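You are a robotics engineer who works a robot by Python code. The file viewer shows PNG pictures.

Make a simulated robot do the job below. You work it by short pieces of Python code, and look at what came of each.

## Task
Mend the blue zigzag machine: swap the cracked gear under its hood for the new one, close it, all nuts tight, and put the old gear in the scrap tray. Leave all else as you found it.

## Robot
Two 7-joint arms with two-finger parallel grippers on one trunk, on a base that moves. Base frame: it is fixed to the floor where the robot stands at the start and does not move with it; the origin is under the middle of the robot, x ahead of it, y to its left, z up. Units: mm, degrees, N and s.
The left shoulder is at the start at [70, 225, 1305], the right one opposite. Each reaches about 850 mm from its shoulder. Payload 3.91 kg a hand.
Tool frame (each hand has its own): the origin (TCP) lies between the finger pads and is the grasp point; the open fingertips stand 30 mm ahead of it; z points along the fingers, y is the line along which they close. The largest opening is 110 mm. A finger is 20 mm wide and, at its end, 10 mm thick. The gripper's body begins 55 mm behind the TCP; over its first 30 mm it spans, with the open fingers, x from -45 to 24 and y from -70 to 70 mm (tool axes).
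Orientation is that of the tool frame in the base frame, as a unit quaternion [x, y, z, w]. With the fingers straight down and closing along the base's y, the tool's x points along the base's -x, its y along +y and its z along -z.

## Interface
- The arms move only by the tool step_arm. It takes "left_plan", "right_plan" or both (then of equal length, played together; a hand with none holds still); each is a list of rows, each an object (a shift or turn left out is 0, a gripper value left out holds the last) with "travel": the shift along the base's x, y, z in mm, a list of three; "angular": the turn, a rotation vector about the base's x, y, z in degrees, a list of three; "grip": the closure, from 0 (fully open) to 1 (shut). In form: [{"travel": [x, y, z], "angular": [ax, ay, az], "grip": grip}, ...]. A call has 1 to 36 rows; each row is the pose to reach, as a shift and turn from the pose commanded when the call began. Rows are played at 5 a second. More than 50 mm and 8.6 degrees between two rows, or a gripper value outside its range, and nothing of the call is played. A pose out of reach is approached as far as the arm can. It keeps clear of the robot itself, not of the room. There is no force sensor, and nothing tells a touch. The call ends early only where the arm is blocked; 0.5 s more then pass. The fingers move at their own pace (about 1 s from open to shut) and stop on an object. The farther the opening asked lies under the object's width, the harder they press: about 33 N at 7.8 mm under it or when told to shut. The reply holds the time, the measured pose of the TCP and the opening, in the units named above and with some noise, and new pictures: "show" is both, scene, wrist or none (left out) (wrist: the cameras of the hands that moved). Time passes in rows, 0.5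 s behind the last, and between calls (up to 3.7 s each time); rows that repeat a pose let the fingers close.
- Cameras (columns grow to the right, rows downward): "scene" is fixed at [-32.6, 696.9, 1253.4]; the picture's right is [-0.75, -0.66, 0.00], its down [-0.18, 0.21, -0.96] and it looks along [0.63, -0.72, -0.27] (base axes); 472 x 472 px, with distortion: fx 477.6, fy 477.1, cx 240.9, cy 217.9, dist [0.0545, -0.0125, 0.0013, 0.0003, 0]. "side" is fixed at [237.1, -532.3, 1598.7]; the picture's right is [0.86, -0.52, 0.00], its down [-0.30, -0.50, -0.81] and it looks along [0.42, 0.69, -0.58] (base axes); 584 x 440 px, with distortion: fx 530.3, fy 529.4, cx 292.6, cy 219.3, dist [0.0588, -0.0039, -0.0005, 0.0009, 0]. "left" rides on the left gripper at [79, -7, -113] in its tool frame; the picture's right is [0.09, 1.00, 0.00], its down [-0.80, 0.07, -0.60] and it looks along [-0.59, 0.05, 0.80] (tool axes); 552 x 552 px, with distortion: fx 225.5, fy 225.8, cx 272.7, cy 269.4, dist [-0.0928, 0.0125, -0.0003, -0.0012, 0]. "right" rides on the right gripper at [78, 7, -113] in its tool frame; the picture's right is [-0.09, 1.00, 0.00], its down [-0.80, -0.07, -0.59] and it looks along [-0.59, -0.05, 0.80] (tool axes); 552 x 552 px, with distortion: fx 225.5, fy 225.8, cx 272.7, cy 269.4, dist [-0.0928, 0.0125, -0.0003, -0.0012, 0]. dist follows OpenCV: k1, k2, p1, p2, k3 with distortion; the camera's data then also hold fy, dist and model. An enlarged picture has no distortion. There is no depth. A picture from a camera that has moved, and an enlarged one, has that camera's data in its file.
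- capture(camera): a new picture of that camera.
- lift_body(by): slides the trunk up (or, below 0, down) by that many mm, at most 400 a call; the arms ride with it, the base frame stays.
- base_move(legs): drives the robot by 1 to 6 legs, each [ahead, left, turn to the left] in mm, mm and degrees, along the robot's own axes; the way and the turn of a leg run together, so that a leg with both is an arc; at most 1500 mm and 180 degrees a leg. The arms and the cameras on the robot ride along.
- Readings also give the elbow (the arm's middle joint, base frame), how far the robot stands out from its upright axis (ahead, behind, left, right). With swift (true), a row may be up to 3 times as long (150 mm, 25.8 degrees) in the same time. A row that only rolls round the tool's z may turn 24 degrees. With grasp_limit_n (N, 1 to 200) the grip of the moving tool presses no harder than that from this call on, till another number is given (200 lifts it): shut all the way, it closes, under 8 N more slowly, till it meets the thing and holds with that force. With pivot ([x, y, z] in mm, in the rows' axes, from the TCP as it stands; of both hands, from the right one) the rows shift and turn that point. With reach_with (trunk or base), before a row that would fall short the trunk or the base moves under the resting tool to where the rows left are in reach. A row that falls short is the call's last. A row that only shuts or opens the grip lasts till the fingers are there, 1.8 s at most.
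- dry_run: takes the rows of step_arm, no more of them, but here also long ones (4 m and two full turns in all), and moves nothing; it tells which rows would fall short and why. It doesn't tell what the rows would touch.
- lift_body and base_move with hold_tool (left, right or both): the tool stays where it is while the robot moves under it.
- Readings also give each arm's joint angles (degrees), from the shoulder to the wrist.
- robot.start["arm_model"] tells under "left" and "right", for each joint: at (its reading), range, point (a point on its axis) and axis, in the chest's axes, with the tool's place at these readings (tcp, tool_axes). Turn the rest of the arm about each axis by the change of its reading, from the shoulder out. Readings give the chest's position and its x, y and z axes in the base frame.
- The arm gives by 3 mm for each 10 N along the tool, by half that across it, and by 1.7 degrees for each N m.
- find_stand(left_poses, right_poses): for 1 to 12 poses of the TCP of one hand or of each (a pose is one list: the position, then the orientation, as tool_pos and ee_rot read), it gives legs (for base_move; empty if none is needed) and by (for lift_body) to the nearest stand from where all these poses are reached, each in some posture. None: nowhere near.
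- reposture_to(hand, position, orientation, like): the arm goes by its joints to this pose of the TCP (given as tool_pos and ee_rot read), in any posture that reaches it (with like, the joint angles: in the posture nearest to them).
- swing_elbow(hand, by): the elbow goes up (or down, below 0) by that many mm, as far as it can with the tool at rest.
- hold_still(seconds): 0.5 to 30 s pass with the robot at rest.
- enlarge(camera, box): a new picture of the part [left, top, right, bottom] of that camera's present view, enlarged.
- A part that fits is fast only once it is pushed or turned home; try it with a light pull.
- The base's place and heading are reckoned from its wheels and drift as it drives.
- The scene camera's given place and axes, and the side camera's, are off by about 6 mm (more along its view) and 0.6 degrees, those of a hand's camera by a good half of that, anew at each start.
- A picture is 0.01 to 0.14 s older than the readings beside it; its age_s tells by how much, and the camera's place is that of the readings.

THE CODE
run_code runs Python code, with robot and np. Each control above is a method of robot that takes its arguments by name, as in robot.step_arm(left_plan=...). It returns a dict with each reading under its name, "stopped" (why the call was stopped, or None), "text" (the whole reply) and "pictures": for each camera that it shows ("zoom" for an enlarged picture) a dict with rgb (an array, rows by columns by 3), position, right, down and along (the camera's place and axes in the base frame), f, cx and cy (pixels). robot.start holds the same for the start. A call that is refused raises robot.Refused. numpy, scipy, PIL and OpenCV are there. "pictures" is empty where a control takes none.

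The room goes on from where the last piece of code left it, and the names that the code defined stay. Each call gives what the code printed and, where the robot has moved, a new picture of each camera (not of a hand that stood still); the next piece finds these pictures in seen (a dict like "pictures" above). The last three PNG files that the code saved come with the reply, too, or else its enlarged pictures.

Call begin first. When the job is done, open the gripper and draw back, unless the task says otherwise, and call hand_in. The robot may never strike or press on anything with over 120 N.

Request:
begin()

```text
The code runs in /workdir/runs/start0.
time_s: 0.0
left_tool_pos: [466.5, 212.8, 1200.7]
left_ee_rot: [0.0, 1.0, 0.001, 0.0]
left_width: 110.1
left_joint angles: [136.3, 40.7, -120.8, 104.7, -83.8, 32.8, 146.4]
left_elbow: [243.0, 406.0, 1470.0]
right_tool_pos: [398.2, -196.1, 1293.0]
right_ee_rot: [0.0, 1.0, 0.001, 0.0]
right_width: 110.3
right_joint angles: [-15.7, 145.7, 46.6, 113.4, -77.5, 54.2, 151.6]
right_elbow: [150.5, -382.9, 1546.1]
trunk travel left (down, up): [-800.0, 140.0]
robot x, y, heading: [0.6, 0.5, -0.0]
stands out: [517.0, 265.0, 486.0, 459.0]
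chest position: [5.0, 1.5, 1304.9]
chest axes: [[1.0, 0.0, -0.0035], [0.0, 1.0, -0.0001], [0.0035, 0.0001, 1.0]]
at 0 s; pictures: scene, right, left, side
```

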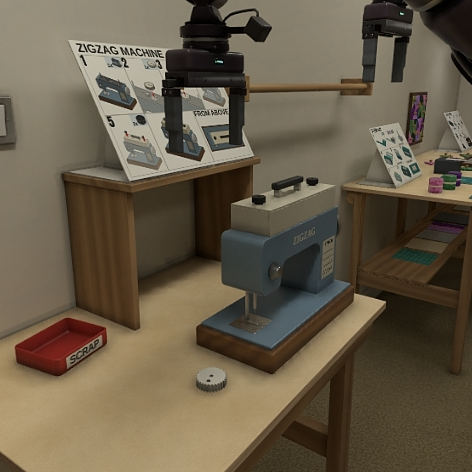

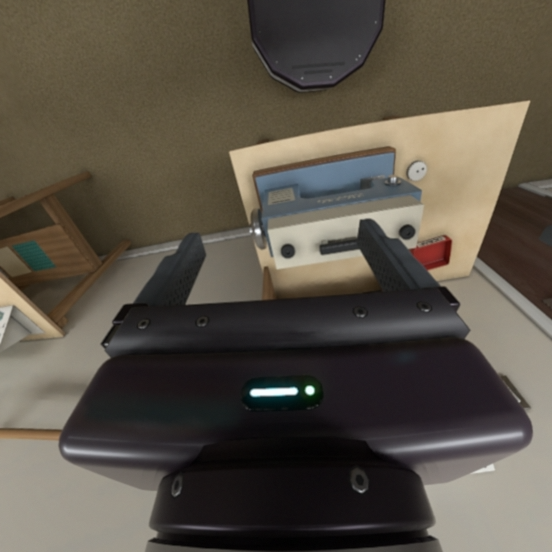

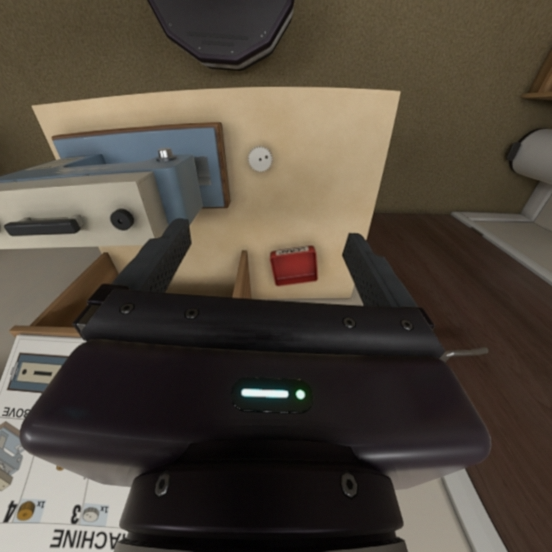

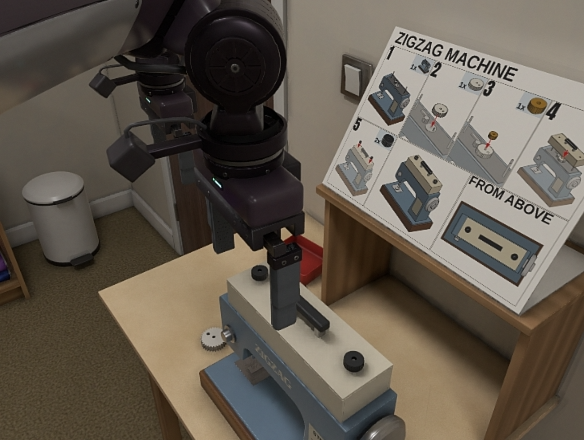

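```python
from PIL import Image
import json
def save(p,name):
    Image.fromarray(p['rgb']).save(name)
print(robot.start.keys())
print(robot.start['arm_model'])
r=robot.enlarge(camera='side',box=[320,20,584,320]); save(r['pictures']['zoom'],'a.png'); print(r['pictures']['zoom']['rgb'].shape, r['text'])
r=robot.enlarge(camera='side',box=[360,30,500,170]); save(r['pictures']['zoom'],'b.png')
r=robot.enlarge(camera='side',box=[450,60,584,200]); save(r['pictures']['zoom'],'c.png')
```

```text
dict_keys(['stopped', 'text', 'time_s', 'left_tool_pos', 'left_ee_rot', 'left_width', 'left_joint angles', 'left_elbow', 'right_tool_pos', 'right_ee_rot', 'right_width', 'right_joint angles', 'right_elbow', 'trunk travel left (down, up)', 'robot x, y, heading', 'stands out', 'chest position', 'chest axes', 'pictures', 'arm_model'])
{'left': {'at': [136.3, 40.7, -120.8, 104.69, -83.78, 32.77, 146.4], 'range': [[-66.0, 170.0], [-23.0, 147.0], [-147.0, 147.0], [2.0, 144.0], [-84.0, 84.0], [-115.0, 115.0], [-172.0, 172.0]], 'point': [[65.4, 154.8, 0.4], [65.4, 224.8, 0.5], [112.4, 283.5, 50.0], [237.1, 407.4, 166.5], [422.0, 190.1, 152.5], [456.2, 212.6, 89.6], [456.5, 212.6, 34.6]], 'axis': [[0.0, -1.0, -0.0001], [-0.7253, -0.0001, 0.6884], [-0.5219, -0.6521, -0.55], [0.3931, 0.3883, -0.8335], [-0.6968, -0.4656, -0.5456], [-0.5538, 0.8326, -0.0032], [-0.006, -0.0002, 1.0]], 'slides': [False, False, False, False, False, False, False], 'tcp': [457.3, 212.6, -100.4], 'tool_axes': [[-1.0, -0.0006, -0.006], [-0.0006, 1.0, 0.0002], [0.006, 0.0002, -1.0]]}, 'right': {'at': [-15.66, 145.71, 46.57, 113.38, -77.48, 54.24, 151.56], 'range': [[-66.0, 170.0], [-23.0, 147.0], [-147.0, 147.0], [2.0, 144.0], [-84.0, 84.0], [-115.0, 115.0], [-172.0, 172.0]], 'point': [[65.4, -155.2, 0.4], [65.4, -225.2, 0.4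], [85.2, -275.9, 72.1], [146.9, -382.2, 243.5], [334.0, -167.1, 225.0], [387.8, -196.1, 181.5], [388.2, -196.1, 126.5]], 'axis': [[0.0, -1.0, -0.0001], [-0.9638, 0.0, 0.2666], [0.2203, -0.5635, 0.7962], [-0.5967, 0.5678, 0.567], [0.5083, -0.2792, 0.8146], [0.4768, 0.879, 0.0038], [0.0065, 0.0008, -1.0]], 'slides': [False, False, False, False, False, False, False], 'tcp': [389.0, -196.0, -8.5], 'tool_axes': [[-1.0, 0.0007, -0.0065], [0.0007, 1.0, 0.0008], [0.0065, 0.0008, -1.0]]}}
(443, 584, 3) 1.48 times; it has an f, cx and cy of its own
at 0 s; pictures: a.png, b.png, c.png
```

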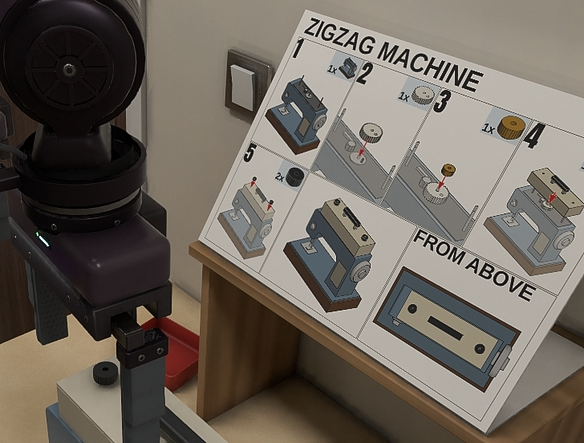

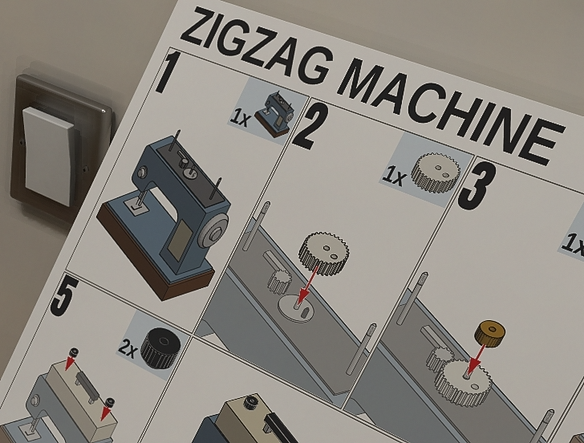

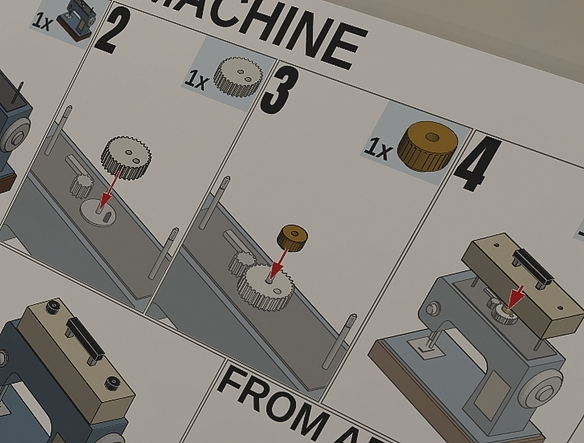

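```python
r=robot.enlarge(camera='side',box=[400,85,480,165]); save(r['pictures']['zoom'],'a.png')
r=robot.enlarge(camera='side',box=[450,110,530,190]); save(r['pictures']['zoom'],'b.png')
r=robot.enlarge(camera='side',box=[330,130,584,320]); save(r['pictures']['zoom'],'c.png')
```

```text
at 0 s; pictures: a.png, b.png, c.png
```

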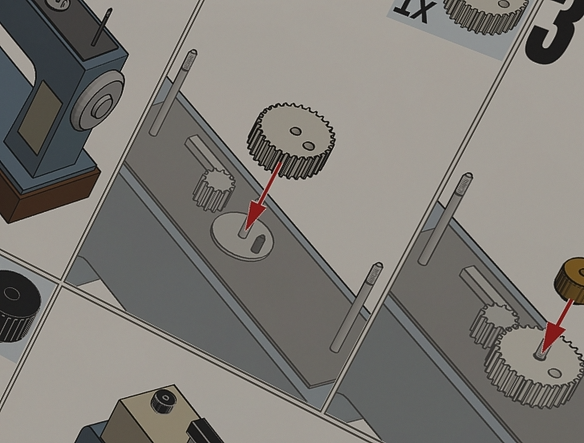

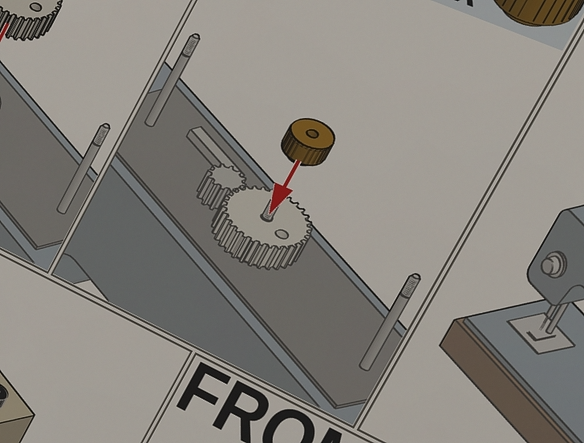

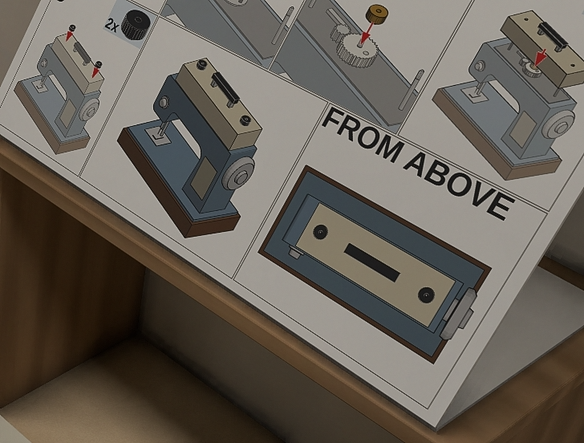

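```python
r=robot.enlarge(camera='scene',box=[180,160,380,400]); save(r['pictures']['zoom'],'a.png')
r=robot.enlarge(camera='side',box=[190,240,420,440]); save(r['pictures']['zoom'],'b.png')
r=robot.enlarge(camera='scene',box=[172,340,252,420]); save(r['pictures']['zoom'],'c.png')
```

```text
at 0 s; pictures: a.png, b.png, c.png
```

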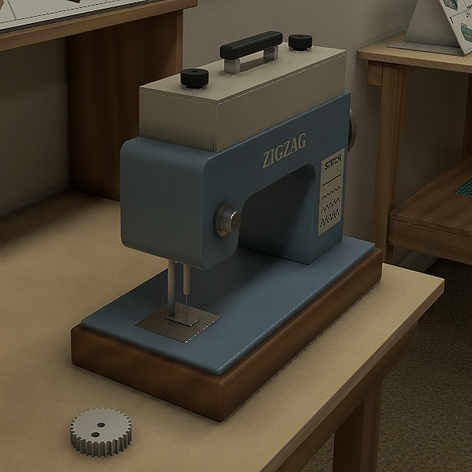

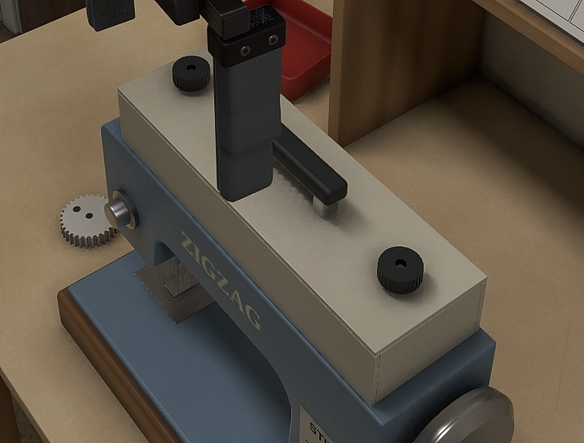

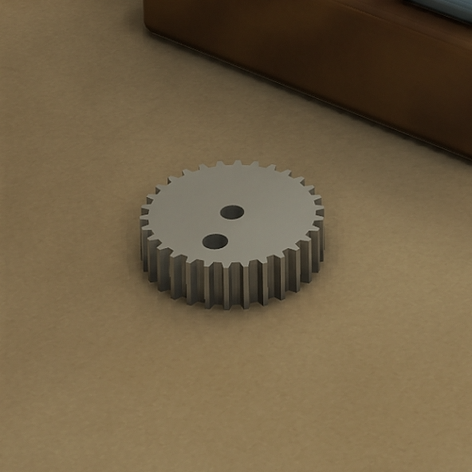

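```python
import cv2
from scipy.spatial.transform import Rotation as Rot
from scipy.optimize import least_squares
np.set_printoptions(precision=2,suppress=True,linewidth=160)
P0=robot.start['pictures']
for k,v in P0.items(): print(k,{a:b for a,b in v.items() if a!='rgb'})
def Kof(p):
    return np.array([[p['f'],0,p['cx']],[0,p.get('fy',p['f']),p['cy']],[0,0,1.]]), np.array(p.get('dist',[0,0,0,0,0]),float)
def Rof(p):
    M=np.array([p['right'],p['down'],p['along']],float).T
    u,s,vt=np.linalg.svd(M); return u@vt
def ray(p,uv):
    K,d=Kof(p)
    n=cv2.undistortPointsIter(np.array([[uv]],float),K,d,None,None,(cv2.TERM_CRITERIA_COUNT|cv2.TERM_CRITERIA_EPS,100,1e-10))[0,0]
    v=Rof(p)@np.array([n[0],n[1],1.]); return np.array(p['position'],float),v/np.linalg.norm(v)
def proj(p,X):
    K,d=Kof(p); X=np.atleast_2d(np.array(X,float))
    c=(X-np.array(p['position']))@Rof(p)
    return cv2.projectPoints(c,np.zeros(3),np.zeros(3),K,d)[0][:,0,:]
def onz(p,uv,z):
    o,v=ray(p,uv); return o+v*(z-o[2])/v[2]
def tri(obs):
    A=np.zeros((3,3));b=np.zeros(3);rs=[]
    for p,uv in obs:
        o,v=ray(p,uv);M=np.eye(3)-np.outer(v,v);A+=M;b+=M@o;rs.append((o,M))
    X=np.linalg.solve(A,b)
    return X,np.array([np.linalg.norm(M@(X-o)) for o,M in rs])
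print('nutL',tri([(P0['scene'],(259,197)),(P0['side'],(260,271)),(P0['left'],(122,220)),(P0['right'],(407,232))]))
print('nutR',tri([(P0['scene'],(312,179)),(P0['side'],(354,358)),(P0['right'],(288,251))]))
print('gear',tri([(P0['scene'],(211.3,376)),(P0['side'],(214,337)),(P0['left'],(260,159)),(P0['right'],(417,171))]))
print('tray',tri([(P0['scene'],(62,345)),(P0['left'],(294,266))]))
```

```text
scene {'position': array([ -32.6,  696.9, 1253.4]), 'right': array([-0.75, -0.66,  0.  ]), 'down': array([-0.18,  0.21, -0.96]), 'along': array([ 0.63, -0.72, -0.27]), 'f': 477.6, 'cx': 240.9, 'cy': 217.9, 'fy': 477.1, 'dist': array([ 0.05, -0.01,  0.  ,  0.  ,  0.  ]), 'model': 'radial', 'age_s': 0.104}
right {'position': array([ 319.5, -188.7, 1405.5]), 'right': array([0.09, 1.  , 0.  ]), 'down': array([ 0.8 , -0.07,  0.59]), 'along': array([ 0.59, -0.05, -0.8 ]), 'f': 225.5, 'cx': 272.7, 'cy': 269.4, 'fy': 225.8, 'dist': array([-0.09,  0.01, -0.  , -0.  ,  0.  ]), 'model': 'radial', 'age_s': 0.043}
left {'position': array([ 386.1,  205.2, 1313.5]), 'right': array([-0.09,  1.  , -0.  ]), 'down': array([0.8 , 0.07, 0.59]), 'along': array([ 0.59,  0.05, -0.8 ]), 'f': 225.5, 'cx': 272.7, 'cy': 269.4, 'fy': 225.8, 'dist': array([-0.09,  0.01, -0.  , -0.  ,  0.  ]), 'model': 'radial', 'age_s': 0.031}
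side {'position': array([ 237.1, -532.3, 1598.7]), 'right': array([ 0.86, -0.52,  0.  ]), 'down': array([-0.3 , -0.5 , -0.81]), 'along': array([ 0.42,  0.69, -0.58]), 'f': 530.3, 'cx': 292.6, 'cy': 219.3, 'fy': 529.4, 'dist': array([ 0.06, -0.  , -0.  ,  0.  ,  0.  ]), 'model': 'radial', 'age_s': 0.069}
nutL (array([ 513.45,   26.79, 1053.76]), array([7.73, 1.99, 4.06, 7.16]))
nutR (array([ 536.8 , -183.96, 1049.99]), array([7.43, 2.85, 5.61]))
gear (array([482.45, 189.06, 769.2 ]), array([5.26, 3.33, 4.4 , 9.29]))
tray (array([770.24, 302.1 , 764.88]), array([1.87, 1.87]))
at 0 s; pictures: none, as the robot has not moved
```

```python
np.set_printoptions(precision=4,suppress=True,linewidth=160)
for k,v in P0.items(): print(k,{a:b for a,b in v.items() if a!='rgb'})
print({k:v for k,v in robot.start.items() if k not in('pictures','arm_model','text')})
import inspect
print([m for m in dir(robot) if not m.startswith('_')])
r=robot.capture(camera='left'); print(r['text'], r.keys())
r=robot.enlarge(camera='left',box=[0,60,276,336]); save(r['pictures']['zoom'],'a.png'); print({a:b for a,b in r['pictures']['zoom'].items() if a!='rgb'})
r=robot.enlarge(camera='right',box=[230,110,480,360]); save(r['pictures']['zoom'],'b.png')
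```

```text
scene {'position': array([ -32.6,  696.9, 1253.4]), 'right': array([-0.7535, -0.6574,  0.    ]), 'down': array([-0.1804,  0.2068, -0.9616]), 'along': array([ 0.6322, -0.7246, -0.2744]), 'f': 477.6, 'cx': 240.9, 'cy': 217.9, 'fy': 477.1, 'dist': array([ 0.0545, -0.0125,  0.0013,  0.0003,  0.    ]), 'model': 'radial', 'age_s': 0.104}
right {'position': array([ 319.5, -188.7, 1405.5]), 'right': array([0.0895, 0.996 , 0.0005]), 'down': array([ 0.801 , -0.0722,  0.5943]), 'along': array([ 0.592 , -0.0528, -0.8043]), 'f': 225.5, 'cx': 272.7, 'cy': 269.4, 'fy': 225.8, 'dist': array([-0.0928,  0.0125, -0.0003, -0.0012,  0.    ]), 'model': 'radial', 'age_s': 0.043}
left {'position': array([ 386.1,  205.2, 1313.5]), 'right': array([-0.0899,  0.996 , -0.0014]), 'down': array([0.8006, 0.0731, 0.5949]), 'along': array([ 0.5925,  0.0524, -0.8038]), 'f': 225.5, 'cx': 272.7, 'cy': 269.4, 'fy': 225.8, 'dist': array([-0.0928,  0.0125, -0.0003, -0.0012,  0.    ]), 'model': 'radial', 'age_s': 0.031}
side {'position': array([ 237.1, -532.3, 1598.7]), 'right': array([ 0.8562, -0.5166,  0.    ]), 'down': array([-0.3018, -0.5002, -0.8116]), 'along': array([ 0.4193,  0.6949, -0.5842]), 'f': 530.3, 'cx': 292.6, 'cy': 219.3, 'fy': 529.4, 'dist': array([ 0.0588, -0.0039, -0.0005,  0.0009,  0.    ]), 'model': 'radial', 'age_s': 0.069}
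{'stopped': None, 'time_s': 0.0, 'left_tool_pos': [466.5, 212.8, 1200.7], 'left_ee_rot': [0.0, 1.0, 0.001, 0.0], 'left_width': 110.1, 'left_joint angles': [136.3, 40.7, -120.8, 104.7, -83.8, 32.8, 146.4], 'left_elbow': [243.0, 406.0, 1470.0], 'right_tool_pos': [398.2, -196.1, 1293.0], 'right_ee_rot': [0.0, 1.0, 0.001, 0.0], 'right_width': 110.3, 'right_joint angles': [-15.7, 145.7, 46.6, 113.4, -77.5, 54.2, 151.6], 'right_elbow': [150.5, -382.9, 1546.1], 'trunk travel left (down, up)': [-800.0, 140.0], 'robot x, y, heading': [0.6, 0.5, -0.0], 'stands out': [517.0, 265.0, 486.0, 459.0], 'chest position': [5.0, 1.5, 1304.9], 'chest axes': [[1.0, 0.0, -0.0035], [0.0, 1.0, -0.0001], [0.0035, 0.0001, 1.0]]}
['Refused', 'start']
taken dict_keys(['stopped', 'text', 'taken', 'pictures'])
{'position': array([ 386.1,  205.2, 1313.5]), 'right': array([-0.0899,  0.996 , -0.0014]), 'down': array([0.8006, 0.0731, 0.5949]), 'along': array([ 0.5925,  0.0524, -0.8038]), 'f': 377.3, 'cx': 545.4, 'cy': 421.0, 'age_s': 0.031}
at 0 s; pictures: a.png, b.png
```

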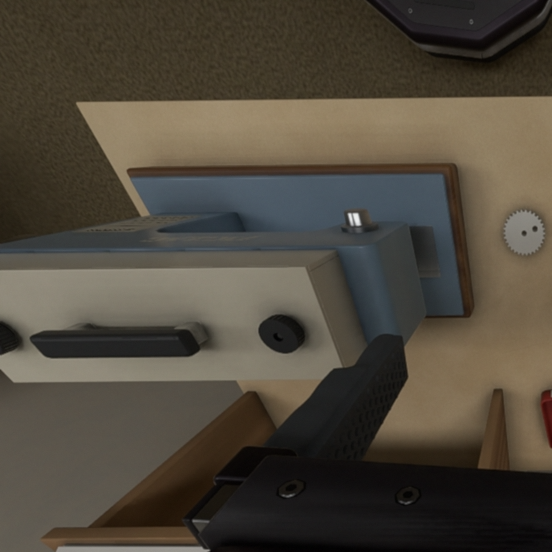

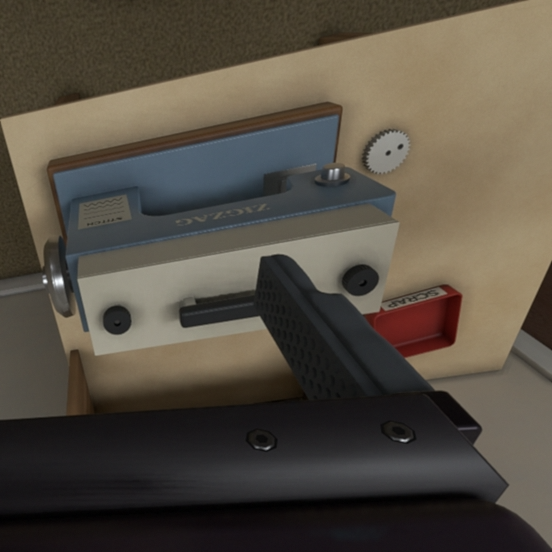

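```python
import time
for i in range(5):
    r=robot.hold_still(seconds=0.5)
    c=robot.capture(camera='left')['pictures']['left']
    print(r['time_s'],r['left_tool_pos'],r['left_ee_rot'],r['left_width'],r['right_tool_pos'],r['right_ee_rot'],c['position'],c['along'])
print(r['text'])
AM=robot.start['arm_model']
def fk(hand,q):
    m=AM[hand]; R=np.eye(3); t=np.zeros(3); pts=[]
    for i in range(7):
        a=np.array(m['axis'][i]);a/=np.linalg.norm(a); p=np.array(m['point'][i])
        pts.append(R@p+t)
        Ri=Rot.from_rotvec(a*np.radians(q[i]-m['at'][i])).as_matrix()
        t=t+R@(p-Ri@p); R=R@Ri
    return R@np.array(m['tcp'])+t, R@np.array(m['tool_axes']).T, np.array(pts)
print(fk('left',AM['left']['at']))
d=robot.dry_run(left_plan=[{'travel':[46,-186,-100]}]); print(d['text'])
d=robot.dry_run(right_plan=[{'travel':[139,12,-190]}]); print(d['text'])
```

```text
0.5 [466.5, 213.1, 1201.0] [0.0, 1.0, 0.001, 0.0] 110.1 [398.3, -195.8, 1292.5] [0.0, 1.0, 0.001, -0.001] [ 386.3  205.4 1313.9] [ 0.5915  0.0523 -0.8046]
1.0 [466.5, 213.1, 1201.1] [0.0, 1.0, 0.001, 0.0] 110.1 [398.2, -195.9, 1292.5] [0.0, 1.0, 0.001, -0.001] [ 386.2  205.4 1314. ] [ 0.5918  0.0523 -0.8044]
1.5 [466.5, 213.1, 1201.1] [0.0, 1.0, 0.001, 0.0] 110.1 [398.2, -195.9, 1292.5] [0.0, 1.0, 0.001, -0.001] [ 386.2  205.4 1313.9] [ 0.5918  0.0523 -0.8044]
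2.0 [466.5, 213.1, 1201.1] [0.0, 1.0, 0.001, 0.0] 110.1 [398.2, -195.9, 1292.5] [0.0, 1.0, 0.001, -0.001] [ 386.2  205.4 1313.9] [ 0.5917  0.0523 -0.8044]
2.5 [466.5, 213.1, 1201.1] [0.0, 1.0, 0.001, 0.0] 110.1 [398.2, -195.9, 1292.5] [0.0, 1.0, 0.001, -0.001] [ 386.2  205.4 1313.9] [ 0.5917  0.0523 -0.8044]
time_s: 2.5
left_tool_pos: [466.5, 213.1, 1201.1]
left_ee_rot: [0.0, 1.0, 0.001, 0.0]
left_width: 110.1
left_joint angles: [136.3, 40.7, -120.8, 104.6, -83.9, 32.9, 146.3]
left_elbow: [240.8, 406.8, 1471.7]
right_tool_pos: [398.2, -195.9, 1292.5]
right_ee_rot: [0.0, 1.0, 0.001, -0.001]
right_width: 110.3
right_joint angles: [-15.8, 145.7, 46.6, 113.4, -77.4, 54.2, 151.6]
right_elbow: [154.9, -381.6, 1550.6]
trunk travel left (down, up): [-800.0, 140.0]
robot x, y, heading: [0.6, 0.5, -0.0]
stands out: [518.0, 265.0, 486.0, 459.0]
chest position: [5.0, 1.5, 1304.9]
chest axes: [[1.0, 0.0, -0.0035], [0.0, 1.0, -0.0001], [0.0035, 0.0001, 1.0]]
(array([ 457.3,  212.6, -100.4]), array([[-1.    , -0.0006,  0.006 ],
       [-0.0006,  1.    ,  0.0002],
       [-0.006 ,  0.0002, -1.    ]]), array([[ 65.4, 154.8,   0.4],
       [ 65.4, 224.8,   0.5],
       [112.4, 283.5,  50. ],
       [237.1, 407.4, 166.5],
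       [422. , 190.1, 152.5],
       [456.2, 212.6,  89.6],
       [456.5, 212.6,  34.6]]))
every row is in reach
right hand would fall short: row 1 (row 1: joint 1, 2 at its end (1 is at the shoulder); short by 7.0 mm and 0.0 degrees; another posture of the arm reaches the last pose; with reach_with the robot looks for a place from which the rows are in reach)
at 3 s; pictures: scene, side
```

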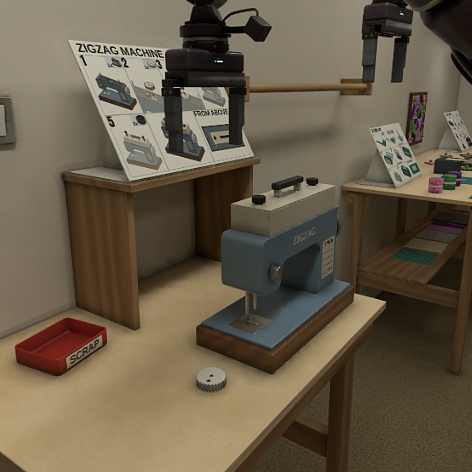

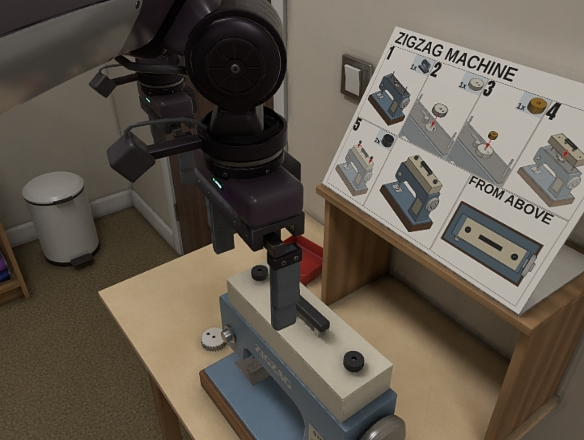

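```python
np.set_printoptions(precision=2,suppress=True,linewidth=160)
RD=np.array([[-1,0,0],[0,1,0],[0,0,-1.]])
def Rz(a): return Rot.from_euler('z',a,degrees=True).as_matrix()
def Ry(a): return Rot.from_euler('y',a,degrees=True).as_matrix()
def Rx(a): return Rot.from_euler('x',a,degrees=True).as_matrix()
def down(yaw): return Rz(yaw)@RD
rng=np.random.default_rng(0)
def ik(hand,pos,R,chestz,n=12,free7=False,q0=None):
    lo,hi=np.array(AM[hand]['range']).T
    tgt=np.array(pos)-np.array([5,1.5,chestz]); out=[]
    mid=(lo+hi)/2; half=(hi-lo)/2
    def f(q):
        p,Rq,_=fk(hand,q)
        e=(Rq[:,2]-R[:,2])*300 if free7 else Rot.from_matrix(Rq@R.T).as_rotvec()*300
        w=((q-mid)/half)**4*2
        return np.r_[p-tgt,e,w]
    for i in range(n):
        s=least_squares(f,np.clip(q0,lo+.1,hi-.1) if (q0 is not None and i==0) else rng.uniform(lo,hi),bounds=(lo,hi),max_nfev=60)
        if np.linalg.norm(s.fun[:6])<1.5:
            q=s.x; mg=np.minimum(q-lo,hi-q)
            if not any(np.abs(q-o[1]).max()<10 for o in out): out.append((mg[:6].min(),q,fk(hand,q)[2][3]+[5,1.5,chestz]))
    return sorted(out,key=lambda o:-o[0])
t=time.time()
for cz in (1440,1305):
  for hand,pos in (('left',(513,27,1060)),('left',(482,189,780)),('left',(537,-184,1060)),('right',(537,-184,1060)),('right',(525,-70,1020))):
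    o=ik(hand,pos,RD,cz,n=6,free7=True)
    print(cz,hand,pos)
    for a in o[:3]: print('    ',round(a[0]),a[1].round(),a[2].round())
print(time.time()-t)
```

```text
1440 left (513, 27, 1060)
1440 left (482, 189, 780)
     34 [ 28.  12. -35.  36. -38. -48.  44.] [ 224.  275. 1186.]
     34 [ 28.  12. -35.  36. -38. -48.  32.] [ 224.  275. 1186.]
     30 [ 35.  13. -54.  32. -45. -36. -36.] [ 250.  280. 1205.]
1440 left (537, -184, 1060)
1440 right (537, -184, 1060)
     19 [  92.   30. -116.   79.  -65.    6.  -22.] [ 340. -357. 1440.]
     8 [  20.    1.  -10.   87.   15. -107.   33.] [ 191. -226. 1165.]
1440 right (525, -70, 1020)
     20 [  85.   13. -114.   70.  -64.    4.  -34.] [ 365. -274. 1406.]
1305 left (513, 27, 1060)
     20 [ 114.    8. -121.   85.  -64.   26.  -34.] [ 348.  251. 1419.]
1305 left (482, 189, 780)
     24 [  64.   32. -100.   72.  -60.  -14.   26.] [ 307.  367. 1185.]
     24 [  64.   32. -100.   72.  -60.  -14.  -24.] [ 307.  367. 1185.]
1305 left (537, -184, 1060)
1305 right (537, -184, 1060)
     16 [ 115.   29. -125.   89.  -68.   22.   32.] [ 319. -357. 1410.]
1305 right (525, -70, 1020)
     19 [ 108.   14. -121.   84.  -65.   20.   -7.] [ 354. -282. 1387.]
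2.0532925128936768
at 3 s; pictures: none, as the robot has not moved
```

```python
def best(hand,pos,cz,R=RD,free7=True,n=8):
    lo,hi=np.array(AM[hand]['range']).T
    tgt=np.array(pos)-np.array([5,1.5,cz]); out=[]
    mid=(lo+hi)/2; half=(hi-lo)/2
    def f(q):
        p,Rq,_=fk(hand,q)
        e=(Rq[:,2]-R[:,2])*300 if free7 else Rot.from_matrix(Rq@R.T).as_rotvec()*300
        return np.r_[p-tgt,e,((q-mid)/half)**6*0.5]
    for i in range(n):
        s=least_squares(f,rng.uniform(lo,hi) if i else np.clip(AM['left']['at'],lo+1,hi-1),bounds=(lo,hi),max_nfev=150)
        if np.linalg.norm(s.fun[:6])<1:
            q=s.x; out.append((np.minimum(q-lo,hi-q)[:6].min().round(),q.round(),(fk(hand,q)[2][3]+[5,1.5,cz]).round()))
    return max(out,key=lambda o:o[0]) if out else None
for cz in (1440,1305,1200):
  for pos in ((513,27,1060),(513,-20,1020),(523,-65,1020),(523,-65,1100),(480,-20,1020),(482,189,780)):
    print(cz,pos,best('left',pos,cz))
```

```text
1440 (513, 27, 1060) (np.float64(19.0), array([  91.,    8., -117.,   74.,  -65.,    9.,  -54.]), array([ 370.,  248., 1440.]))
1440 (513, -20, 1020) (np.float64(18.0), array([  83.,   -2., -114.,   60.,  -66.,    6.,   57.]), array([ 367.,  198., 1399.]))
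1440 (523, -65, 1020) (np.float64(11.0), array([  80.,  -12., -113.,   45.,  -68.,    8.,   70.]), array([ 354.,  144., 1385.]))
1440 (523, -65, 1100) (np.float64(13.0), array([  95.,  -10., -118.,   59.,  -68.,   19.,   64.]), array([ 363.,  158., 1457.]))
1440 (480, -20, 1020) (np.float64(19.0), array([  85.,    1., -115.,   71.,  -65.,    3.,   54.]), array([ 369.,  215., 1405.]))
1440 (482, 189, 780) (np.float64(28.0), array([ 44.,  13., -84.,  30., -48., -16.,  76.]), array([ 281.,  274., 1231.]))
1305 (513, 27, 1060) (np.float64(19.0), array([ 113.,    8., -121.,   84.,  -65.,   26.,  -53.]), array([ 349.,  252., 1416.]))
1305 (513, -20, 1020) (np.float64(19.0), array([ 106.,    0., -119.,   76.,  -65.,   23.,  -59.]), array([ 361.,  210., 1381.]))
1305 (523, -65, 1020) (np.float64(14.0), array([ 104.,   -9., -119.,   64.,  -67.,   26.,   62.]), array([ 357.,  162., 1368.]))
1305 (523, -65, 1100) (np.float64(14.0), array([ 116.,   -9., -121.,   67.,  -67.,   38.,   57.]), array([ 337.,  161., 1427.]))
1305 (480, -20, 1020) (np.float64(20.0), array([ 108.,    3., -118.,   85.,  -64.,   20.,  -56.]), array([ 359.,  223., 1389.]))
1305 (482, 189, 780) (np.float64(28.0), array([ 13.,   5.,  -2.,  73., -54., -83.,   3.]), array([ 156.,  252., 1018.]))
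1200 (513, 27, 1060) (np.float64(18.0), array([ 129.,    6., -123.,   84.,  -66.,   41.,  -54.]), array([ 310.,  243., 1381.]))
1200 (513, -20, 1020) (np.float64(19.0), array([ 122.,   -0., -121.,   79.,  -65.,   38.,  -60.]), array([ 330.,  207., 1352.]))
1200 (523, -65, 1020) (np.float64(13.0), array([ 120.,  -10., -122.,   67.,  -66.,   41.,  -68.]), array([ 329.,  159., 1338.]))
1200 (523, -65, 1100) (np.float64(11.0), array([ 131.,  -12., -126.,   65.,  -66.,   55.,  -71.]), array([ 296.,  146., 1382.]))
1200 (480, -20, 1020) (np.float64(20.0), array([ 124.,    3., -119.,   88.,  -64.,   35.,  -56.]), array([ 324.,  222., 1362.]))
1200 (482, 189, 780) (np.float64(20.0), array([  85.,   36., -113.,   89.,  -64.,   -4.,   46.]), array([ 321.,  389., 1170.]))
at 3 s; pictures: none, as the robot has not moved
```

```python
S,D,L,Rr=P0['scene'],P0['side'],P0['left'],P0['right']
for n,o in {
 'table front right':[(S,(386,302)),(L,(32,105)),(Rr,(229,151))],
 'table front left':[(D,(98,291)),(L,(401,91)),(Rr,(530,100))],
 'base front left top':[(S,(274,354)),(L,(221,122)),(Rr,(395,147))],
 'base front right top':[(S,(353,294)),(L,(52,135)),(Rr,(253,171))],
 'hood FL':[(S,(270,211)),(D,(227,280)),(L,(134,180)),],
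 'hood BL':[(S,(231,204)),(L,(153,243))],
 'hood FR':[(S,(335,186)),(D,(341,400))],
 'shelf leg L front bottom':[(S,(137,329)),(L,(246,250))],
 'shelf top FL':[(S,(131,184)),(D,(317,187))],
 'shelf top FR':[(S,(261,158)),(D,(530,333))],
 'sheet top L':[(S,(67,40)),(D,(395,27))],
}.items(): print(n,*tri(o))
for uv in [(401,91),(32,105),(352,298),(246,250),(221,122),(228,207)]: print(uv,onz(L,uv,757))

CMD={}
def meas(r,h): return np.array(r[h+'_tool_pos']),Rot.from_quat(r[h+'_ee_rot']).as_matrix()
LAST={'r':r}
CMD['left']=[np.array([466.5,213.1,1201.1]),RD.copy()]
CMD['right']=[np.array([398.2,-195.9,1292.5]),RD.copy()]
def yawof(R): return np.degrees(np.arctan2(-R[1,0],-R[0,0]))
def rep(r,h):
    p,R=meas(r,h)
    e=Rot.from_matrix(R@CMD[h][1].T).as_rotvec(degrees=True)
    print(f"{h} t={r['time_s']} pos={p} dpos={p-CMD[h][0]} yaw={yawof(R):.1f} drot={e} w={r[h+'_width']} q={r[h+'_joint angles']} cz={r['chest position'][2]}", ('STOPPED '+str(r['stopped'])) if r['stopped'] else '')
class Stop(Exception): pass
def play(h,poses,quiet=False,check=True,**kw):
    # poses: list of (pos,R,grip or None), absolute
    for k in range(0,len(poses),36):
        ch=poses[k:k+36]; p0,R0=CMD[h]; rows=[]
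        for p,R,g in ch:
            row={'travel':[float(x) for x in np.array(p)-p0],'angular':[float(x) for x in Rot.from_matrix(R@R0.T).as_rotvec(degrees=True)]}
            if g is not None: row['grip']=float(g)
            rows.append(row)
        r=robot.step_arm(**{h+'_plan':rows},**kw); LAST['r']=r
        CMD[h]=[np.array(ch[-1][0],float),ch[-1][1].copy()]
        if r['stopped'] or 'short' in r['text']:
            rep(r,h); print(r['text']); CMD[h]=list(meas(r,h))
            if check: raise Stop(str(r['stopped']))
            return r
    if not quiet: rep(r,h)
    return r
def seg(p0,R0,p1,R1=None,v=30,w=7,g=None,roll=None):
    p0=np.array(p0,float);p1=np.array(p1,float)
    if roll is not None: rv=np.array([0,0,float(roll)])
    else: rv=Rot.from_matrix((R0 if R1 is None else R1)@R0.T).as_rotvec(degrees=True)
    n=max(1,int(np.ceil(max(np.linalg.norm(p1-p0)/v,np.linalg.norm(rv)/w))))
    return [(p0+(p1-p0)*i/n,Rot.from_rotvec(rv*i/n,degrees=True).as_matrix()@R0,g) for i in range(1,n+1)]
def go(h,pos=None,R=None,v=30,w=7,g=None,roll=None,hold=1,d=None,**kw):
    p0,R0=CMD[h]
    if d is not None: pos=p0+np.array(d,float)
    s=seg(p0,R0,p0 if pos is None else pos,R,v,w,g,roll)
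    return play(h,s+[s[-1]]*hold,**kw)
def G(width): return float(np.clip(1-width/110.,0,1))
def grip(h,width,n=2,**kw):
    p0,R0=CMD[h]
    return play(h,[(p0,R0,G(width))]*n,**kw)
def cap(c): return robot.capture(camera=c)['pictures'][c]
def zoom(c,X,half=46,name=None,p=None):
    p=p or cap(c); u,v=proj(p,X)[0]
    H,W=p['rgb'].shape[:2]
    u=np.clip(u,half,W-half);v=np.clip(v,half,H-half)
    z=robot.enlarge(camera=c,box=[int(round(u-half)),int(round(v-half)),int(round(u-half))+2*half,int(round(v-half))+2*half])['pictures']['zoom']
    if name: save(z,name)
    return z
```

```text
table front right [ 397.39 -316.72  753.66] [6.81 8.68 6.7 ]
table front left [318.82 463.72 760.04] [5.96 1.39 7.19]
base front left top [413.22 105.64 799.03] [5.32 1.71 4.32]
base front right top [ 451.51 -259.73  782.05] [10.83 15.2   7.47]
hood FL [ 467.88   45.44 1036.7 ] [4.38 3.09 3.64]
hood BL [ 563.74   42.46 1028.48] [0.19 0.19]
hood FR [ 493.88 -218.96 1032.83] [2.9 2.9]
shelf leg L front bottom [735.41 155.74 749.66] [3.35 3.35]
shelf top FL [ 709.92  163.47 1067.26] [1.12 1.12]
shelf top FR [ 751.82 -278.9  1062.99] [3.55 3.55]
sheet top L [ 866.88  174.25 1329.92] [2.35 2.35]
(401, 91) [318.96 463.68 757.  ]
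(32, 105) [ 396.81 -325.5   757.  ]
(352, 298) [893.23 524.14 757.  ]
(246, 250) [733.92 158.33 757.  ]
(221, 122) [417.13  96.74 757.  ]
(228, 207) [608.25 109.17 757.  ]
at 3 s; pictures: none, as the robot has not moved
```

```python
print(tri([(L,(228,68)),(Rr,(345,84))]), onz(Rr,(300,90),300), onz(L,(225,68),300))
T={'nutL':(513,27,1070),'nutR':(537,-184,1070),'nutRhi':(537,-184,1130),'gear':(524,-65,1020),'hoodup':(525,-78,1180),'new':(482,189,780),'newhi':(482,189,1100),'park':(420,260,780),'hood':(560,330,835)}
for st in ((30,-60,-10,1305),(30,-90,-10,1305),(0,-130,0,1305)):
    print(st)
    for n,p in T.items():
        pr=Rz(-st[2])@(np.array(p)-[st[0],st[1],0])
        print('  ',n,best('left',pr,st[3],n=4))
```

```text
(array([271.5 ,  63.39, 459.02]), array([14.01, 14.01])) [256.88 -72.25 300.  ] [267.47  24.67 300.  ]
(30, -60, -10, 1305)
   nutL (np.float64(16.0), array([ 120.,   36., -124.,  108.,  -68.,   19.,    1.]), array([ 294.,  389., 1424.]))
   nutR (np.float64(18.0), array([ 113.,   -3., -120.,   73.,  -66.,   31.,  -62.]), array([ 349.,  193., 1414.]))
   nutRhi (np.float64(18.0), array([ 122.,   -4., -122.,   74.,  -66.,   40.,  -63.]), array([ 329.,  189., 1455.]))
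   gear (np.float64(19.0), array([ 109.,   20., -120.,   95.,  -65.,   16.,  -35.]), array([ 346.,  310., 1390.]))
   hoodup (np.float64(18.0), array([ 133.,   15., -124.,   94.,  -66.,   40.,  -42.]), array([ 291.,  286., 1501.]))
   new (np.float64(28.0), array([ 53.,  58., -92.,  89., -56., -17.,  46.]), array([ 211.,  471., 1201.]))
   newhi (np.float64(19.0), array([-25., 128.,  19., 121., -63.,  23., -56.]), array([ 165.,  460., 1469.]))
   park (np.float64(34.0), array([ 36.,  73., -79.,  98., -50., -19.,  41.]), array([ 137.,  507., 1221.]))
   hood (np.float64(24.0), array([ 67.,  64., -98.,  70., -60.,   0., -49.]), array([ 208.,  487., 1244.]))
(30, -90, -10, 1305)
   nutL (np.float64(14.0), array([ 122.,   41., -125.,  110.,  -70.,   17.,    1.]), array([ 278.,  411., 1420.]))
   nutR (np.float64(19.0), array([ 114.,    3., -121.,   80.,  -65.,   29.,  -58.]), array([ 348.,  222., 1420.]))
   nutRhi (np.float64(19.0), array([ 123.,    2., -122.,   80.,  -65.,   38.,  -58.]), array([ 328.,  219., 1461.]))
   gear (np.float64(18.0), array([ 109.,   25., -120.,   98.,  -66.,   14.,  -18.]), array([ 337.,  337., 1390.]))
   hoodup (np.float64(17.0), array([ 135.,   20., -125.,   98.,  -67.,   39.,  -32.]), array([ 283.,  311., 1501.]))
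   new (np.float64(29.0), array([ 51.,  62., -90.,  88., -55., -16., -11.]), array([ 196.,  480., 1206.]))
   newhi (np.float64(20.0), array([-19., 127.,  12., 120., -62.,  24., -52.]), array([ 148.,  465., 1471.]))
   park (np.float64(35.0), array([ 33.,  75., -77.,  96., -49., -16., -42.]), array([ 127.,  512., 1229.]))
   hood (np.float64(25.0), array([ 66.,  65., -98.,  66., -59.,   2., -49.]), array([ 203.,  489., 1245.]))
(0, -130, 0, 1305)
   nutL (np.float64(16.0), array([ 117.,   28., -124.,   95.,  -68.,   22.,  -26.]), array([ 317.,  354., 1420.]))
   nutR (np.float64(14.0), array([ 111.,   -9., -122.,   64.,  -67.,   34.,   59.]), array([ 348.,  164., 1403.]))
   nutRhi (np.float64(13.0), array([ 120.,  -10., -124.,   65.,  -67.,   43.,  -69.]), array([ 329.,  160., 1443.]))
   gear (np.float64(18.0), array([ 107.,   14., -120.,   84.,  -66.,   20.,  -50.]), array([ 356.,  280., 1384.]))
   hoodup (np.float64(17.0), array([ 131.,    8., -126.,   83.,  -67.,   43.,  -54.]), array([ 305.,  253., 1492.]))
   new (np.float64(26.0), array([ 61.,  46., -97.,  70., -58.,  -9.,  45.]), array([ 266.,  427., 1197.]))
   newhi (np.float64(9.0), array([ 129.,   52., -133.,  101.,  -75.,   21.,   10.]), array([ 231.,  453., 1420.]))
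   park (np.float64(30.0), array([  4.,   7.,  30.,  80., -53., -85.,  -3.]), array([ 108.,  271., 1010.]))
   hood (np.float64(23.0), array([ 41.,  29.,   4.,  33., -61., -69.,   2.]), array([ 258.,  372., 1121.]))
at 3 s; pictures: none, as the robot has not moved
```

```python
print(onz(Rr,(129,243),0),onz(Rr,(88,176),0),onz(Rr,(60,335),757))
r=robot.base_move(legs=[[15,-60,-10]]); print(r['text']); LAST['r']=r
for h in ('left','right'): CMD[h]=list(meas(r,h))
```

```text
[ 1017.75 -1315.87     0.  ] [  521.64 -1373.88     0.  ] [ 1115.99 -1354.95   757.  ]
time_s: 4.2
left_tool_pos: [505.5, 61.7, 1201.4]
left_ee_rot: [0.088, 0.996, 0.003, 0.0]
left_width: 110.1
left_joint angles: [136.4, 40.7, -120.8, 104.7, -83.9, 32.9, 146.3]
left_elbow: [319.5, 297.1, 1472.2]
right_tool_pos: [366.9, -328.7, 1293.3]
right_ee_rot: [0.09, 0.996, 0.002, 0.0]
right_width: 110.3
right_joint angles: [-15.6, 145.7, 46.5, 113.4, -77.5, 54.3, 151.5]
right_elbow: [90.1, -464.8, 1547.4]
trunk travel left (down, up): [-800.0, 140.0]
robot x, y, heading: [8.9, -61.0, -10.1]
stands out: [518.0, 265.0, 482.0, 463.0]
chest position: [14.3, -66.4, 1305.4]
chest axes: [[0.9844, -0.1761, -0.004], [0.1761, 0.9844, 0.0023], [0.0036, -0.003, 1.0]]
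at 4 s; pictures: scene, right, left, side
```

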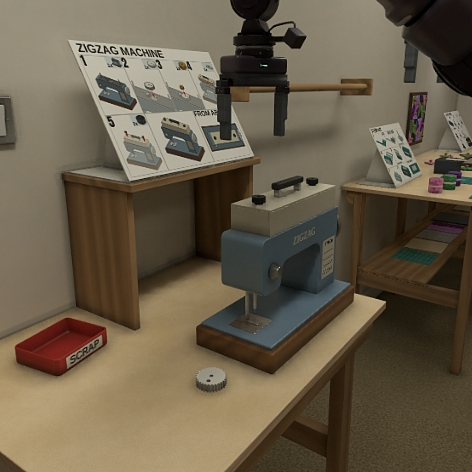

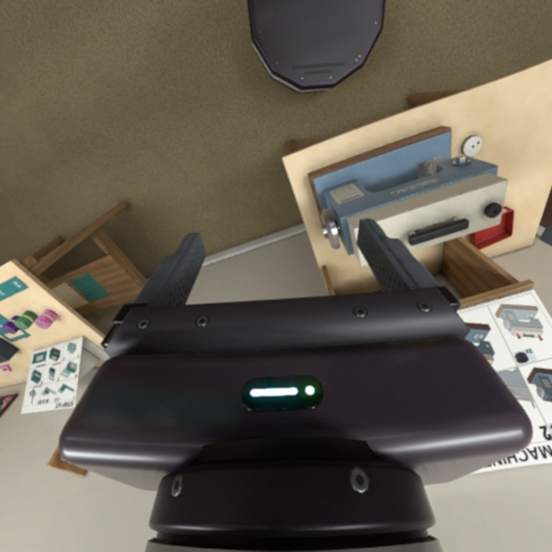

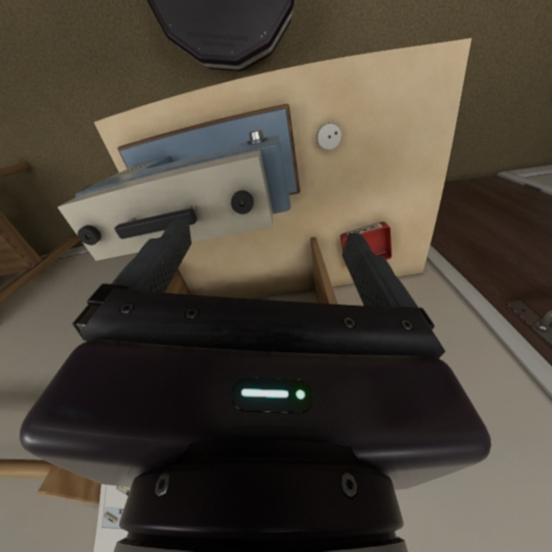

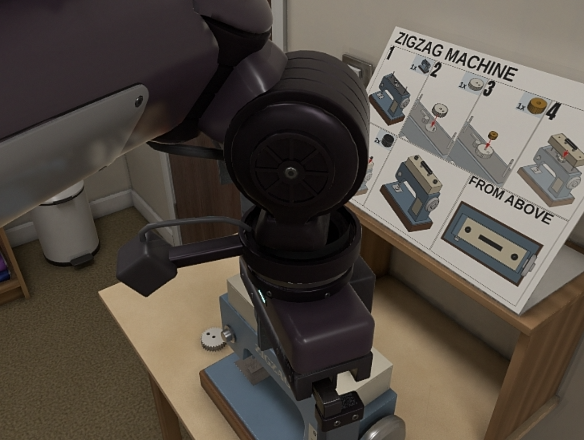

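```python
def chest(r=None):
    r=r or LAST['r']; return np.array(r['chest position']),np.array(r['chest axes']).T
def ikw(hand,pos,R,n=10,free7=False):
    c,A=chest(); lo,hi=np.array(AM[hand]['range']).T
    tgt=A.T@(np.array(pos)-c); Rt=A.T@R; out=[]; mid=(lo+hi)/2; half=(hi-lo)/2
    def f(q):
        p,Rq,_=fk(hand,q)
        e=(Rq[:,2]-Rt[:,2])*300 if free7 else Rot.from_matrix(Rq@Rt.T).as_rotvec()*300
        return np.r_[p-tgt,e,((q-mid)/half)**6*0.5]
    for i in range(n):
        s=least_squares(f,rng.uniform(lo,hi),bounds=(lo,hi),max_nfev=150)
        if np.linalg.norm(s.fun[:6])<1 and not any(np.abs(s.x-o[1]).max()<15 for o in out):
            q=s.x; pts=fk(hand,q)[2]@A.T+c
            out.append((float(np.minimum(q-lo,hi-q)[:6 if free7 else 7].min().round()),q.round(),pts[3].round(),pts[5].round()))
    return sorted(out,key=lambda o:-o[0])
def look(zdir,up=(0,0,1)):
    z=np.array(zdir,float);z/=np.linalg.norm(z); x=np.array(up,float)-z*np.dot(up,z);x/=np.linalg.norm(x)
    return np.array([x,np.cross(z,x),z]).T
for pos,dr in (((360,-330,1060),(0.6,0.8,0)),((380,-400,1100),(0.7,0.7,0)),((380,-220,1030),(0.7,0.7,0)),((360,-130,1030),(0.85,0.5,0)),((400,-420,1150),(1,0.2,0))):
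    print(pos,dr)
    for o in ikw('right',pos,look(dr))[:3]: print('   ',o)
```

```text
(360, -330, 1060) (0.6, 0.8, 0)
    (25.0, array([  13.,   90.,  -65.,  119.,   27.,   40., -121.]), array([  -1., -597., 1286.]), array([ 246., -482., 1060.]))
    (25.0, array([ -39.,   58.,   12.,  119.,  -23.,   40., -141.]), array([ -87., -538., 1173.]), array([ 246., -482., 1060.]))
    (3.0, array([ 165.,   91.,  144.,  119.,   26.,   40., -121.]), array([  -2., -597., 1285.]), array([ 246., -482., 1060.]))
(380, -400, 1100) (0.7, 0.7, 0)
    (27.0, array([  -1.,   99.,  -51.,  117.,   42.,   37., -106.]), array([  -0., -596., 1334.]), array([ 246., -534., 1100.]))
    (27.0, array([  18.,   97.,  -68.,  117.,   37.,   38., -108.]), array([ -13., -595., 1326.]), array([ 246., -534., 1100.]))
    (26.0, array([ -37.,   49.,   27.,  118.,  -35.,   38., -138.]), array([-100., -511., 1143.]), array([ 246., -534., 1100.]))
(380, -220, 1030) (0.7, 0.7, 0)
    (21.0, array([  35.,   72.,  -94.,  123.,   32.,   16., -134.]), array([  52., -585., 1212.]), array([ 246., -354., 1030.]))
    (20.0, array([  -3.,   68.,  -50.,  124.,   15.,   18., -140.]), array([  -3., -568., 1176.]), array([ 246., -354., 1030.]))
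    (20.0, array([ -16.,   61.,  -32.,  124.,    5.,   19., -144.]), array([ -33., -548., 1152.]), array([ 246., -354., 1030.]))
(360, -130, 1030) (0.85, 0.5, 0)
    (18.0, array([  34.,   50., -110.,  126.,   58.,   -7., -154.]), array([ 112., -532., 1128.]), array([ 196., -226., 1030.]))
    (12.0, array([   8.,   51.,  -80.,  128.,   41.,   -2., -160.]), array([  31., -522., 1103.]), array([ 196., -226., 1030.]))
(400, -420, 1150) (1, 0.2, 0)
    (8.0, array([   6.,  104.,  -60.,  136.,   54.,   -4., -113.]), array([  -9., -591., 1362.]), array([ 214., -457., 1150.]))
    (7.0, array([ -30.,   15.,   34.,  137.,  -40.,   -1., -142.]), array([-104., -364., 1048.]), array([ 214., -457., 1150.]))
    (7.0, array([ 159.,   69.,  140.,  135.,   65.,   -7., -111.]), array([  37., -588., 1390.]), array([ 214., -457., 1150.]))
at 4 s; pictures: none, as the robot has not moved
```

```python
def quat(R): return [float(x) for x in Rot.from_matrix(R).as_quat()]
go('right',d=(0,-150,0))
Ro=look((0.7,0.7,0)); po=np.array([390,-470,1180.])
o=ikw('right',po,Ro); print(o[:3])
r=robot.reposture_to(hand='right',position=list(map(float,po)),orientation=quat(Ro),like=[-20,65,-5,118,-10,38,-135]); LAST['r']=r
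CMD['right']=[po,Ro]; rep(r,'right'); rep(r,'left'); print(r['right_elbow'])
```

```text
right t=6.6 pos=[ 365.5 -473.2 1292.8] dpos=[-1.4  5.5 -0.5] yaw=-10.2 drot=[-0.22  0.13  0.11] w=110.3 q=[-6.8, 144.9, 18.4, 103.8, -77.4, 53.6, 123.3] cz=1304.5 
[(33.0, array([ -31.,   53.,   41.,  111.,  -46.,   44., -130.]), array([ -76., -528., 1151.]), array([ 256., -604., 1180.])), (32.0, array([ 19., 107., -61., 112.,  45.,  45., -88.]), array([ -26., -581., 1374.]), array([ 256., -604., 1180.])), (31.0, array([ 47., 105., -81., 113.,  32.,  47., -94.]), array([ -53., -579., 1347.]), array([ 256., -604., 1180.]))]
right t=12.2 pos=[ 388.8 -470.7 1180.9] dpos=[-1.2 -0.7  0.9] yaw=-175.9 drot=[-0.02  0.26 -0.03] w=110.3 q=[-49.7, 61.6, 46.7, 113.9, -24.5, 48.3, -119.5] cz=1303.3 
left t=12.2 pos=[ 504.2   64.5 1201.3] dpos=[-1.3  2.8 -0.1] yaw=-10.2 drot=[-0.23  0.02 -0.11] w=110.1 q=[136.4, 40.5, -120.8, 104.3, -84.0, 33.0, 146.1] cz=1303.3 
[-96.6, -545.9, 1205.6]
at 12 s; pictures: scene, right, side
```

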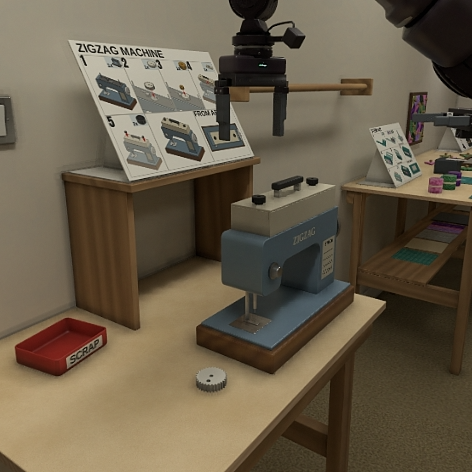

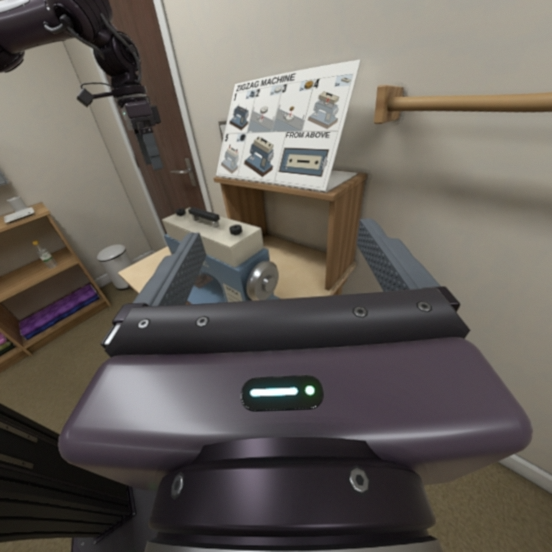

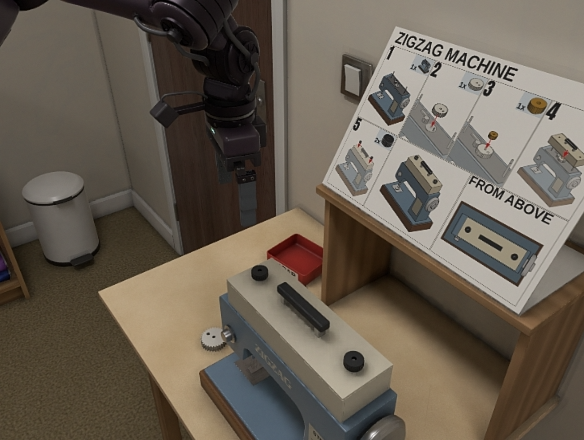

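```python
r=robot.hold_still(seconds=1); LAST['r']=r; print(r['robot x, y, heading'],r['chest position'])
for h in ('left','right'): CMD[h]=list(meas(r,h)); rep(r,h)
def dry(h,poses):
    p0,R0=CMD[h]
    rows=[{'travel':[float(x) for x in np.array(p)-p0],'angular':[float(x) for x in Rot.from_matrix(R@R0.T).as_rotvec(degrees=True)]} for p,R in poses]
    return robot.dry_run(**{h+'_plan':rows})['text']
print(dry('left',[((520,120,1150),down(-10)),((530,260,1120),down(-10)),((490,250,900),down(-10))]))
```

```text
[8.9, -60.5, -10.1] [13.0, -64.1, 1303.3]
left t=13.2 pos=[ 504.3   64.5 1201.3] dpos=[0. 0. 0.] yaw=-10.2 drot=[0. 0. 0.] w=110.1 q=[136.4, 40.5, -120.8, 104.3, -84.0, 33.0, 146.1] cz=1303.3 
right t=13.2 pos=[ 388.9 -470.7 1180.9] dpos=[0. 0. 0.] yaw=-175.9 drot=[0. 0. 0.] w=110.3 q=[-49.7, 61.6, 46.7, 113.9, -24.5, 48.3, -119.5] cz=1303.3 
every row is in reach
at 13 s; pictures: scene, side
```

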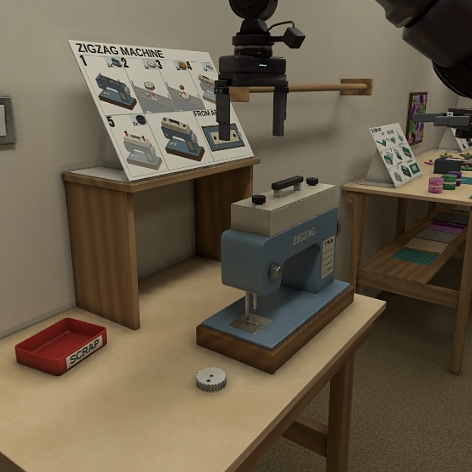

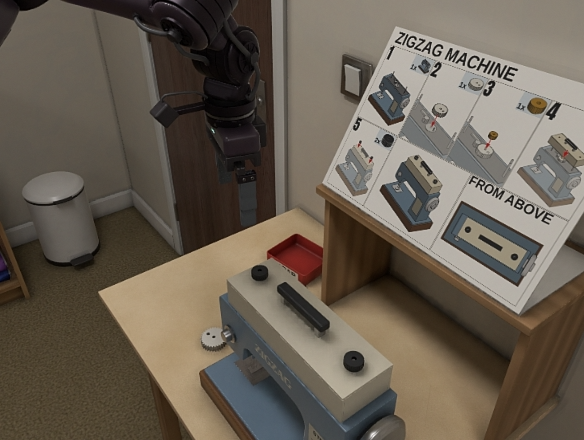

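```python
go('left',(520,120,1160),down(-10)); go('left',(530,260,1120)); go('left',(490,235,900),hold=3)
GEAR=np.array([482,189,770.])
z=zoom('left',GEAR,46,'a.png'); print(LAST['r']['left_elbow'])
```

```text
left t=14.8 pos=[ 520.2  123.5 1162.2] dpos=[0.2 3.5 2.2] yaw=-10.2 drot=[ 0.11 -0.01 -0.21] w=110.1 q=[139.5, 45.7, -133.8, 105.4, -76.9, 29.7, 140.2] cz=1304.6 
left t=16.4 pos=[ 529.6  262.  1119.3] dpos=[-0.4  2.  -0.7] yaw=-10.2 drot=[ 0.01  0.11 -0.21] w=110.1 q=[144.8, 61.0, -147.9, 99.3, -79.3, 21.9, 117.7] cz=1304.4 
left t=18.8 pos=[489.2 237.2 900.8] dpos=[-0.8  2.2  0.8] yaw=-10.2 drot=[ 0.01  0.11 -0.21] w=110.1 q=[95.7, 68.1, -124.2, 100.1, -61.1, -2.8, 120.6] cz=1303.7 
[287.7, 392.4, 1304.3]
at 19 s; pictures: scene, right, left, side, a.png
```

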